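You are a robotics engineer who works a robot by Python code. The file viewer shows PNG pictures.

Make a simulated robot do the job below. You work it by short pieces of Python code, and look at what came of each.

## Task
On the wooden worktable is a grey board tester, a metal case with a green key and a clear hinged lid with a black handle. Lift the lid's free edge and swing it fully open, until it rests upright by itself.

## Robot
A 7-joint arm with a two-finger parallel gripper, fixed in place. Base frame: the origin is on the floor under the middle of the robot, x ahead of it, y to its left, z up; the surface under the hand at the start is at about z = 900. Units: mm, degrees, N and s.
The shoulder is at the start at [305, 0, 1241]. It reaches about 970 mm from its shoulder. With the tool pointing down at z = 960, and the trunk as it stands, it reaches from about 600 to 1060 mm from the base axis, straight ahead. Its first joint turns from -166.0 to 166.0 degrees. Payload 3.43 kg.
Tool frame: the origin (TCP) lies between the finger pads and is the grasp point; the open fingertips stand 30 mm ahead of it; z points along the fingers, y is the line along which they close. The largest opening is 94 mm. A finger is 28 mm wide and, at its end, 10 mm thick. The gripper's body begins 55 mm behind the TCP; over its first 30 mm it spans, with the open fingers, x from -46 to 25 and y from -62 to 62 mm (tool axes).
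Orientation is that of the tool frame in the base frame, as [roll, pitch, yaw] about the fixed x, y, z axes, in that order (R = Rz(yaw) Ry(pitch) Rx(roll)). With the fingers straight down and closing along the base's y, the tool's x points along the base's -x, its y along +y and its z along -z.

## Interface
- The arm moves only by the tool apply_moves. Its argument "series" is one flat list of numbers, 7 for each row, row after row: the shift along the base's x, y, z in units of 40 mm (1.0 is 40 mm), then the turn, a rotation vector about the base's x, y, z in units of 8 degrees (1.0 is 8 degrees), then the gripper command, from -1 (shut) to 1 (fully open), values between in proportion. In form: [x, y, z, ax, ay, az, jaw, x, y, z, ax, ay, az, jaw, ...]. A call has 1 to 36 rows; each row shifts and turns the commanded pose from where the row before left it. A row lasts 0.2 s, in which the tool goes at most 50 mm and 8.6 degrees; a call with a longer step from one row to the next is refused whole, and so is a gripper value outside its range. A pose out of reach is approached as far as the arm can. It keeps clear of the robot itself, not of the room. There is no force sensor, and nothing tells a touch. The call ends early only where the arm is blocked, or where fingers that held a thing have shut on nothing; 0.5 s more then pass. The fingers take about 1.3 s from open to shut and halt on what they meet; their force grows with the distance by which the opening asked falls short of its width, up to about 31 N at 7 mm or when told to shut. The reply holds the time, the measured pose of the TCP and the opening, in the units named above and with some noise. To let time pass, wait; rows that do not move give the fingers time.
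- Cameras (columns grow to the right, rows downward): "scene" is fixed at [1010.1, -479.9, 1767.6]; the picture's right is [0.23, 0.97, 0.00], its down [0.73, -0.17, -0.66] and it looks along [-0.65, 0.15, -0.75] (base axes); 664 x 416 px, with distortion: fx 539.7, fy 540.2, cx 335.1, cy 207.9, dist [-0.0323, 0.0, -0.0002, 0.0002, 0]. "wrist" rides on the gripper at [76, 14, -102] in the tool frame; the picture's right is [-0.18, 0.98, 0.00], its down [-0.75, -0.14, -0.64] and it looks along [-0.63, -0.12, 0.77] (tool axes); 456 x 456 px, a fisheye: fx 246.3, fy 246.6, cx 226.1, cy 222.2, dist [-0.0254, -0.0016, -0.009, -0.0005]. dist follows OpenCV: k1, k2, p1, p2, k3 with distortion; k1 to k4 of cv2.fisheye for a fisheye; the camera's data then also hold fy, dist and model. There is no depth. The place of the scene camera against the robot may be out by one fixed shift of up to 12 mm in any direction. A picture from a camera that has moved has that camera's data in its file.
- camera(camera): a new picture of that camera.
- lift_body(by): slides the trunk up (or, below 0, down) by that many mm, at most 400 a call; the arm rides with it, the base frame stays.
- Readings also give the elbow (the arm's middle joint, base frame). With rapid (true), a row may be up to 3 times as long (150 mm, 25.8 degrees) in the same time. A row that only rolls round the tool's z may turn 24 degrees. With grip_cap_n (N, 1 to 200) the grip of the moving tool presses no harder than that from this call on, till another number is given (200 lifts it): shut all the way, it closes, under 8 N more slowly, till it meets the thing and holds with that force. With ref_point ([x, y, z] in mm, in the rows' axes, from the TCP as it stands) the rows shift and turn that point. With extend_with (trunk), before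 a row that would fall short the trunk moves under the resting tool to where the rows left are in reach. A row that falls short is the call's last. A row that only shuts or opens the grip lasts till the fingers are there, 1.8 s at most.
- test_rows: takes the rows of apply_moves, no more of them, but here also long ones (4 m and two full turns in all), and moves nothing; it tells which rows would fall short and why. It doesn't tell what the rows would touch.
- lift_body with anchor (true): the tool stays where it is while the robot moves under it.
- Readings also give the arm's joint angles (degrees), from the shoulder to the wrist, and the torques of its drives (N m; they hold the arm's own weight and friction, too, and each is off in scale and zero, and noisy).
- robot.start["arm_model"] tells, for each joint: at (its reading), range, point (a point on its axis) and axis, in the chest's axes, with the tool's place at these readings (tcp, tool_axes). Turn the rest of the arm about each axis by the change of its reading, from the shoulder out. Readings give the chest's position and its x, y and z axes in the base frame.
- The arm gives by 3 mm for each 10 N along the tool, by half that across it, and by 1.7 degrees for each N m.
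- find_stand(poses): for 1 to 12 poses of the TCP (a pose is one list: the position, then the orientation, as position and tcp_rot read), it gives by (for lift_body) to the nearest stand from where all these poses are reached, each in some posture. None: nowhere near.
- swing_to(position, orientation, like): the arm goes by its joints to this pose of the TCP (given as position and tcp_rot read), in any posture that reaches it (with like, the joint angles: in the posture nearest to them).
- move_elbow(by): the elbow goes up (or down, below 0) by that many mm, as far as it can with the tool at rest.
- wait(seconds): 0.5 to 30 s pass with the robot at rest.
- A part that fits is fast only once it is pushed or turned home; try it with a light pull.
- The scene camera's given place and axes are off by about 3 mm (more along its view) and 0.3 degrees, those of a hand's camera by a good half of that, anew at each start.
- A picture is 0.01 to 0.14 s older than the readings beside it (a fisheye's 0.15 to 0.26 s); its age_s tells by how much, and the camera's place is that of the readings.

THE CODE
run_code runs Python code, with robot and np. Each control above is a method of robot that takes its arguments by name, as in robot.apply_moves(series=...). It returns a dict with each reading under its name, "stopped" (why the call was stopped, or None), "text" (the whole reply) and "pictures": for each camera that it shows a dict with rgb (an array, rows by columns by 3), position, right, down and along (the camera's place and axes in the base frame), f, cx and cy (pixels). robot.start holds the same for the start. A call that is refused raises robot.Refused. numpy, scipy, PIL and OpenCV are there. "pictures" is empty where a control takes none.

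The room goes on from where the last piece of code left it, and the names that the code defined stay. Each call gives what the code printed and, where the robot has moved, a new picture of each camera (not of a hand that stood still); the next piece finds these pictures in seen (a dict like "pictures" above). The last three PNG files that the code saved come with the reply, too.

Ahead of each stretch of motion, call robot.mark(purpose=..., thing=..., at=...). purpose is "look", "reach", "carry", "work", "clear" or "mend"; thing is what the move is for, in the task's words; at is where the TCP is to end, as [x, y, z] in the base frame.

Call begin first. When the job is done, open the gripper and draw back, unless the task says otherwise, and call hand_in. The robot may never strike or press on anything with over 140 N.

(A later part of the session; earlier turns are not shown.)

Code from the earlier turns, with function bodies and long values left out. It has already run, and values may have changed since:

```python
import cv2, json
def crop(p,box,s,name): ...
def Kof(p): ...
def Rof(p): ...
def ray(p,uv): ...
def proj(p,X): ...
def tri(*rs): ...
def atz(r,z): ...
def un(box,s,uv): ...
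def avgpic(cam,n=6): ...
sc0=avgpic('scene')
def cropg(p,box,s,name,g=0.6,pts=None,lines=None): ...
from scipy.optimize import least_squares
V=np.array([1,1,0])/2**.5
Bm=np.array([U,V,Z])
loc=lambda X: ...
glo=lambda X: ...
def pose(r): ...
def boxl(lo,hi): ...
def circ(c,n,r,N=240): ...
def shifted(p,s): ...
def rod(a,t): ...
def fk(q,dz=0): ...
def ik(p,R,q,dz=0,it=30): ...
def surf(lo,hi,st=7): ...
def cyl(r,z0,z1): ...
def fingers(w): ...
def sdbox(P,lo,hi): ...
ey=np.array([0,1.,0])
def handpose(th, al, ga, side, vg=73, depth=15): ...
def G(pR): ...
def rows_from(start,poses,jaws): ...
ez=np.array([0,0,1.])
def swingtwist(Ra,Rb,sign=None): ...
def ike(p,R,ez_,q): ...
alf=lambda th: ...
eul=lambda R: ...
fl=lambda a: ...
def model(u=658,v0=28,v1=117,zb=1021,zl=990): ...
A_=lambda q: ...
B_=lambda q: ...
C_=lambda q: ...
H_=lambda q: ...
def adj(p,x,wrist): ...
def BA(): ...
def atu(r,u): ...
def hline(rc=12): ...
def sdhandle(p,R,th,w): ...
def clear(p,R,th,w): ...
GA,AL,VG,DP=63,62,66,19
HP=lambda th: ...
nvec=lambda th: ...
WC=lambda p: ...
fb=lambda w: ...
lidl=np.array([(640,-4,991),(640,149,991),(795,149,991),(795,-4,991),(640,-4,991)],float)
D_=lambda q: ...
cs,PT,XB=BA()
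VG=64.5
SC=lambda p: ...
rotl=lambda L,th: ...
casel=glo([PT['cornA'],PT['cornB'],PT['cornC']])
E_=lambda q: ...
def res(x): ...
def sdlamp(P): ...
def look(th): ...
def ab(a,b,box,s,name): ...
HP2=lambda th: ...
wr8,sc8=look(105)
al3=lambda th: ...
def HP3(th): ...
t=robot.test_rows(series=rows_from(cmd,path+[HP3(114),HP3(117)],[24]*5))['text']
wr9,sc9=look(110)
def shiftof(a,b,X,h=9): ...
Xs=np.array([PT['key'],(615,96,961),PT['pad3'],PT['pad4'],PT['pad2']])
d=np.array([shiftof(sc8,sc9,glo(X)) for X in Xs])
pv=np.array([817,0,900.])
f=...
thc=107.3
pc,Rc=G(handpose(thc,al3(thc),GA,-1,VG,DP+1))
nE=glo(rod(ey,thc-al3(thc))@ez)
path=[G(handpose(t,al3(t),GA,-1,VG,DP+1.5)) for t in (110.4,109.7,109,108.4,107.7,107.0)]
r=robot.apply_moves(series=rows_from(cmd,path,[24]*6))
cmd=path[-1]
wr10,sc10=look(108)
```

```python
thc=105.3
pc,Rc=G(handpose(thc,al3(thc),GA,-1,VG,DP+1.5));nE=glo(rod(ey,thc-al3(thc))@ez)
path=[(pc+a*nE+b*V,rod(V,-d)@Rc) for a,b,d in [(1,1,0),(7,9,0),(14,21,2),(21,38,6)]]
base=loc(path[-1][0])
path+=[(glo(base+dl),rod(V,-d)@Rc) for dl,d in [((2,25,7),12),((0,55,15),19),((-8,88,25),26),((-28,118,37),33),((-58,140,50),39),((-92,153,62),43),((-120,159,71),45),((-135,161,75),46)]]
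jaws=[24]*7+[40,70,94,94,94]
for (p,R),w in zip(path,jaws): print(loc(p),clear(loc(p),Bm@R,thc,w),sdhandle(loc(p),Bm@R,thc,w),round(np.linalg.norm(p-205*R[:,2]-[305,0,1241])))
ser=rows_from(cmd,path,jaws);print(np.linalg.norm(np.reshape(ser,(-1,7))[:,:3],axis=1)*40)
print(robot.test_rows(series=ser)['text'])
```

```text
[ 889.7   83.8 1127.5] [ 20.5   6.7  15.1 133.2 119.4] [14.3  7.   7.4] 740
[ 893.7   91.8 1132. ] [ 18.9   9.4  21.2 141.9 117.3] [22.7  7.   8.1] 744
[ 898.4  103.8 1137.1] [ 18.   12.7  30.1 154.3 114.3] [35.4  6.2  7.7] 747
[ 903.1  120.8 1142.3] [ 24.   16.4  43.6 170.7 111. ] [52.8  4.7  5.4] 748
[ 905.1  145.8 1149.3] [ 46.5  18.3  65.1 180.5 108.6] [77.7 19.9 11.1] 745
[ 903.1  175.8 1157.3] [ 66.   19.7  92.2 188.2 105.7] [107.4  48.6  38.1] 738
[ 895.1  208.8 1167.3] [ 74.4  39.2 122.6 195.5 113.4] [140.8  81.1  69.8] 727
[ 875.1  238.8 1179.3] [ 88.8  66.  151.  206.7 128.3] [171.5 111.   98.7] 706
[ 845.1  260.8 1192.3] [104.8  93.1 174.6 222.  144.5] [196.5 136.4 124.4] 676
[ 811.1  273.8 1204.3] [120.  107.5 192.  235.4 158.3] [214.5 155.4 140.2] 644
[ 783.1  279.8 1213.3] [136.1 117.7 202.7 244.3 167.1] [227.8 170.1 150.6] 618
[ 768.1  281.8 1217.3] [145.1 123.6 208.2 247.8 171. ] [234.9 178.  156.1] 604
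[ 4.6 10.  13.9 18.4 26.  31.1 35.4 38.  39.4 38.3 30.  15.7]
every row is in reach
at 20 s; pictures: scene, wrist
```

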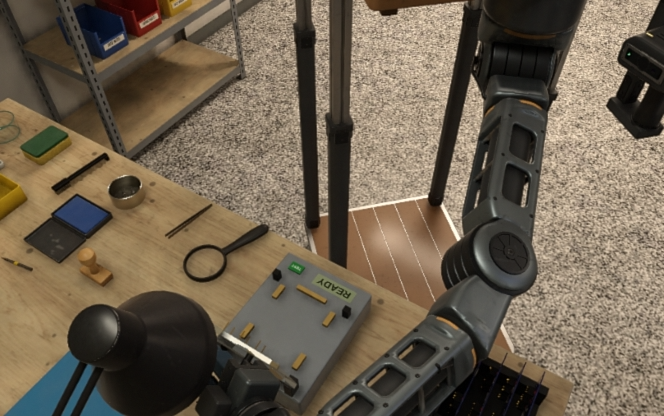

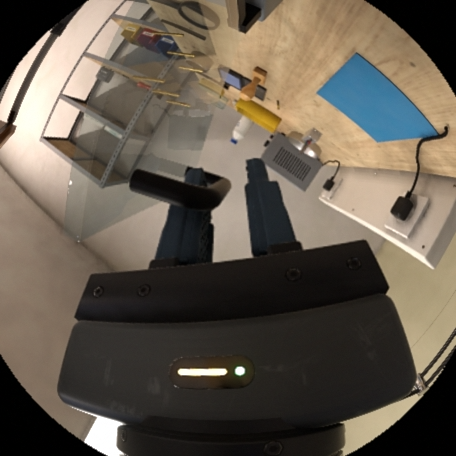

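```python
path=[(pc+a*nE+b*V,rod(V,-d)@Rc) for a,b,d in [(1,1,0),(7,9,0),(15,21,0.5),(24,38,3)]]
base=loc(path[-1][0])
path+=[(glo(base+dl),rod(V,-d)@Rc) for dl,d in [((3,25,8),9),((1,55,16),17),((-8,88,25),24.5),((-28,118,37),32),((-58,140,50),38.5),((-92,153,62),43),((-120,159,71),45),((-135,161,75),46)]]
cl=np.array([np.r_[clear(loc(p),Bm@R,thc,w),sdhandle(loc(p),Bm@R,thc,w)] for (p,R),w in zip(path,jaws)]);print(cl.min(0))
ser=rows_from(cmd,path,jaws);t=robot.test_rows(series=ser)['text'];print(t)
if t.startswith('every') and cl.min()>5:
    robot.mark(purpose='clear',thing="the lid's black handle",at=fl(path[-1][0]))
    r=robot.apply_moves(series=ser,grip_cap_n=200);print(r['text']);cmd=path[-1]
    wr11=avgpic('wrist',3);sc11=avgpic('scene',6)
    cropg(SC(sc11),(150,220,390,416),4,'a.png',g=0.7,lines=[rotl(lidl,105),casel])
    cropg(WC(wr11),(60,0,400,300),3,'b.png',g=0.7,lines=[rotl(lidl,105),rotl(hline(),105)])
    ab(sc0,sc11,(0,80,600,416),2,'c.png')
```

```text
[ 17.3   6.7  15.1 133.2 108.4  14.3   6.8   7.4]
every row is in reach
clock: 23.5
position: [743.8, -344.7, 1220.6]
tcp_rot: [172.4, 62.8, 37.9]
gripper_width: 93.8
joint angles: [-15.1, 78.0, 63.6, 86.8, -131.3, -83.5, 61.7]
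joint torques: [0.43, 26.8, -9.25, 2.35, -0.95, 0.51, 0.05]
elbow: [698.9, 71.2, 1174.4]
joints allow a turn about the tool's z of: [120.0, -250.0]
trunk travel left (down, up): [-356.0, 134.0]
chest position: [307.9, -0.6, 1240.5]
chest axes: [[1.0, 0.0001, -0.0017], [-0.0001, 1.0, 0.0], [0.0017, 0.0, 1.0]]
at 24 s; pictures: scene, wrist, a.png, b.png, c.png
```

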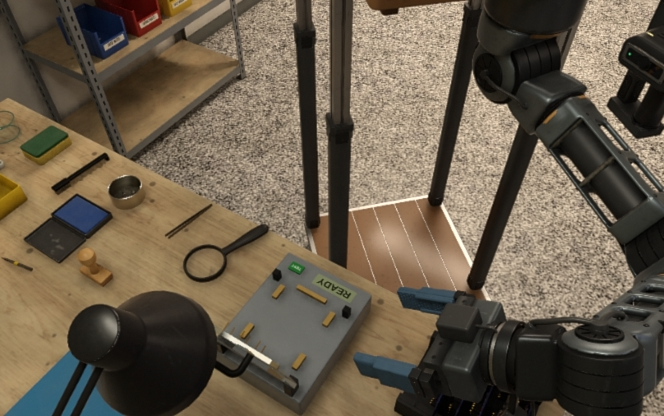

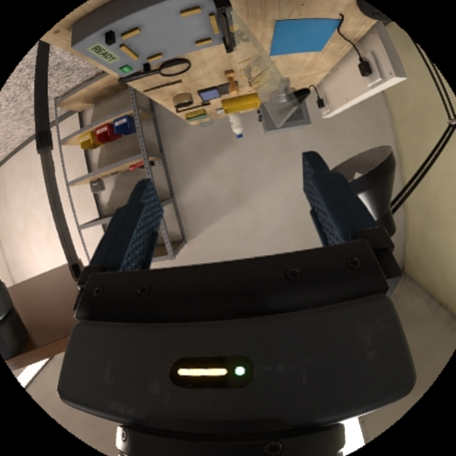

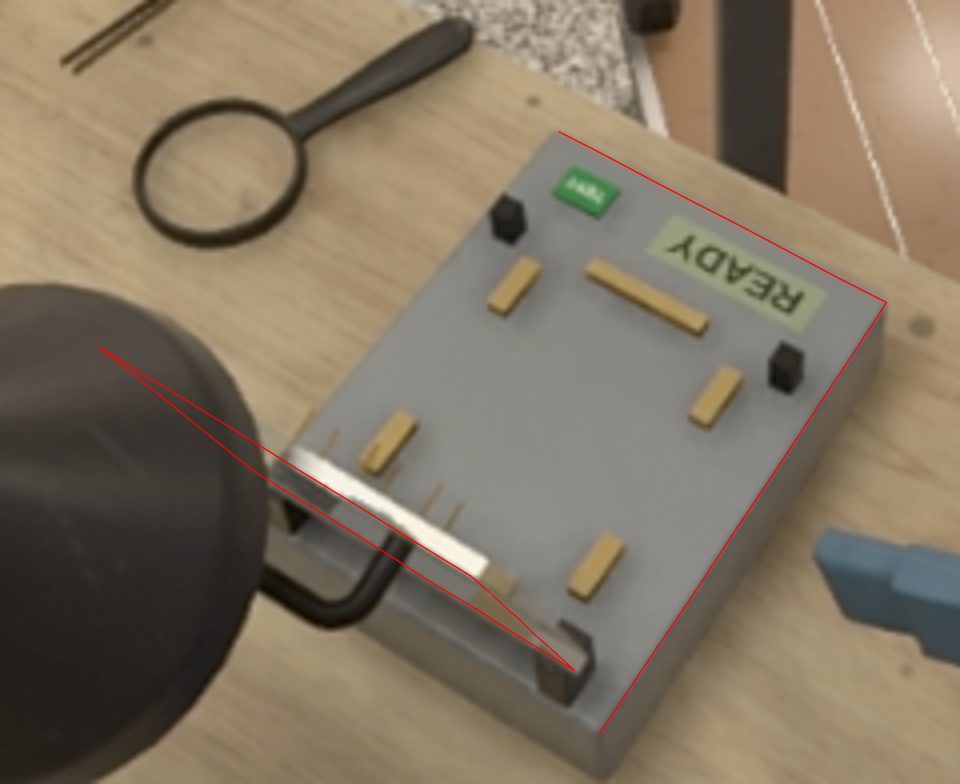

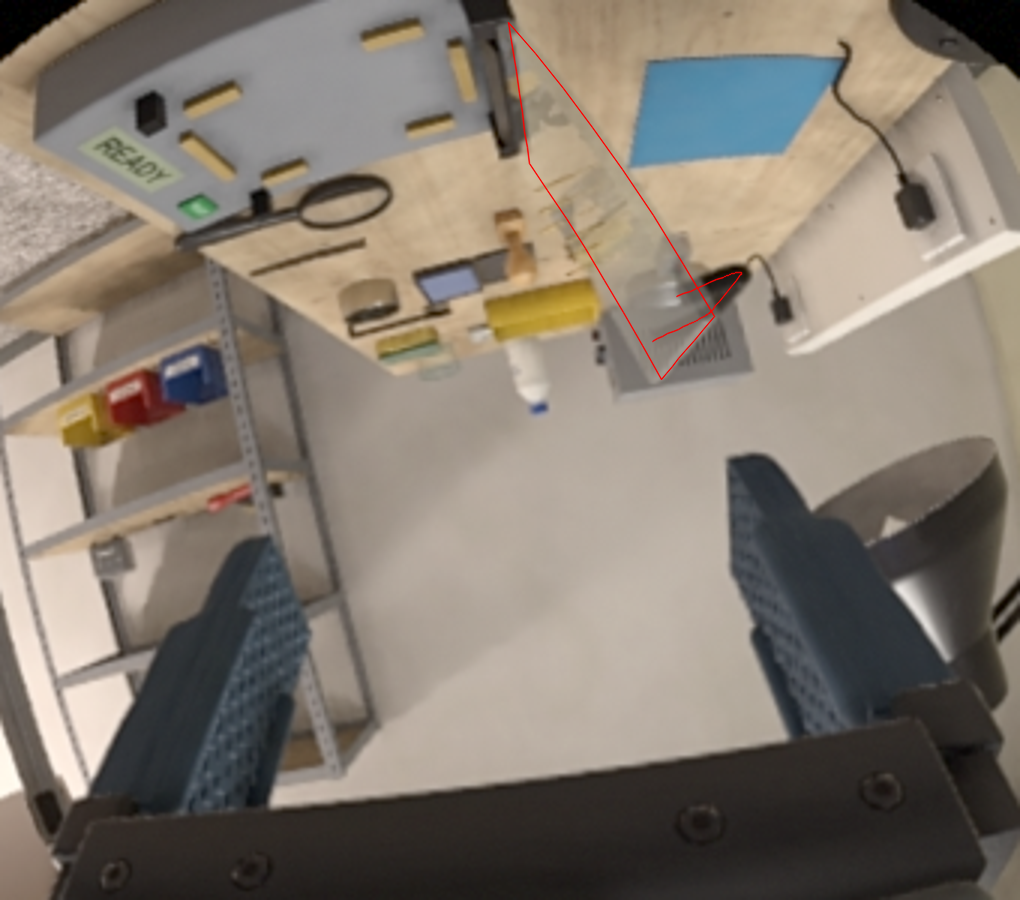

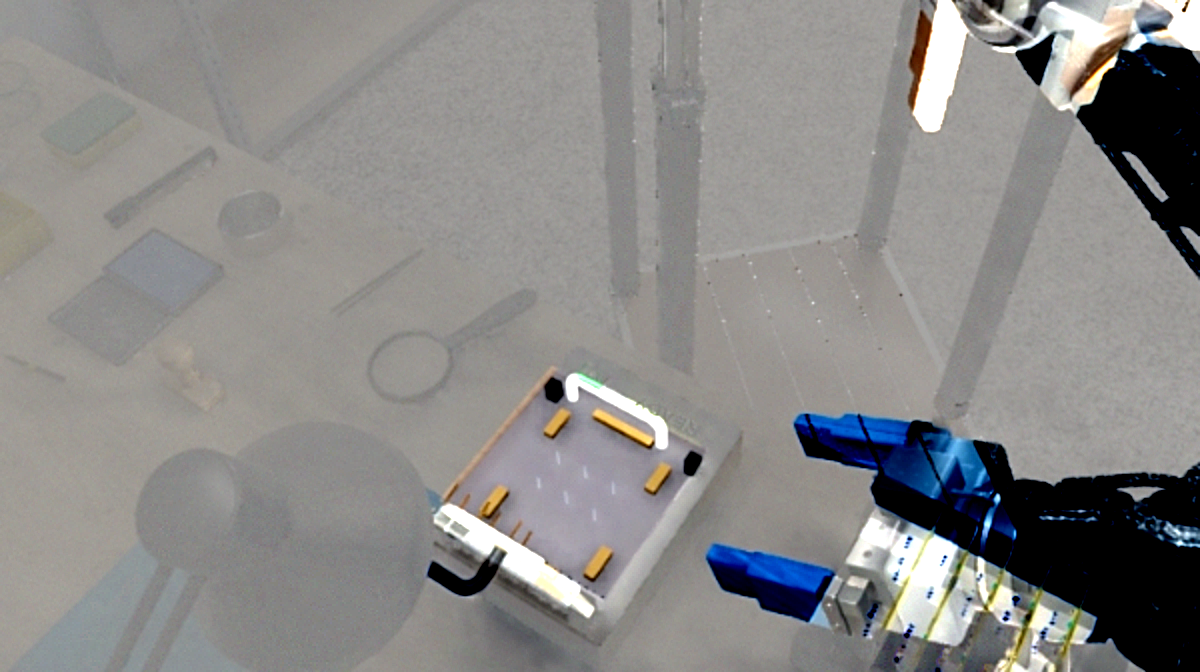

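Request:
hand_in()

```text
Handed in.
```

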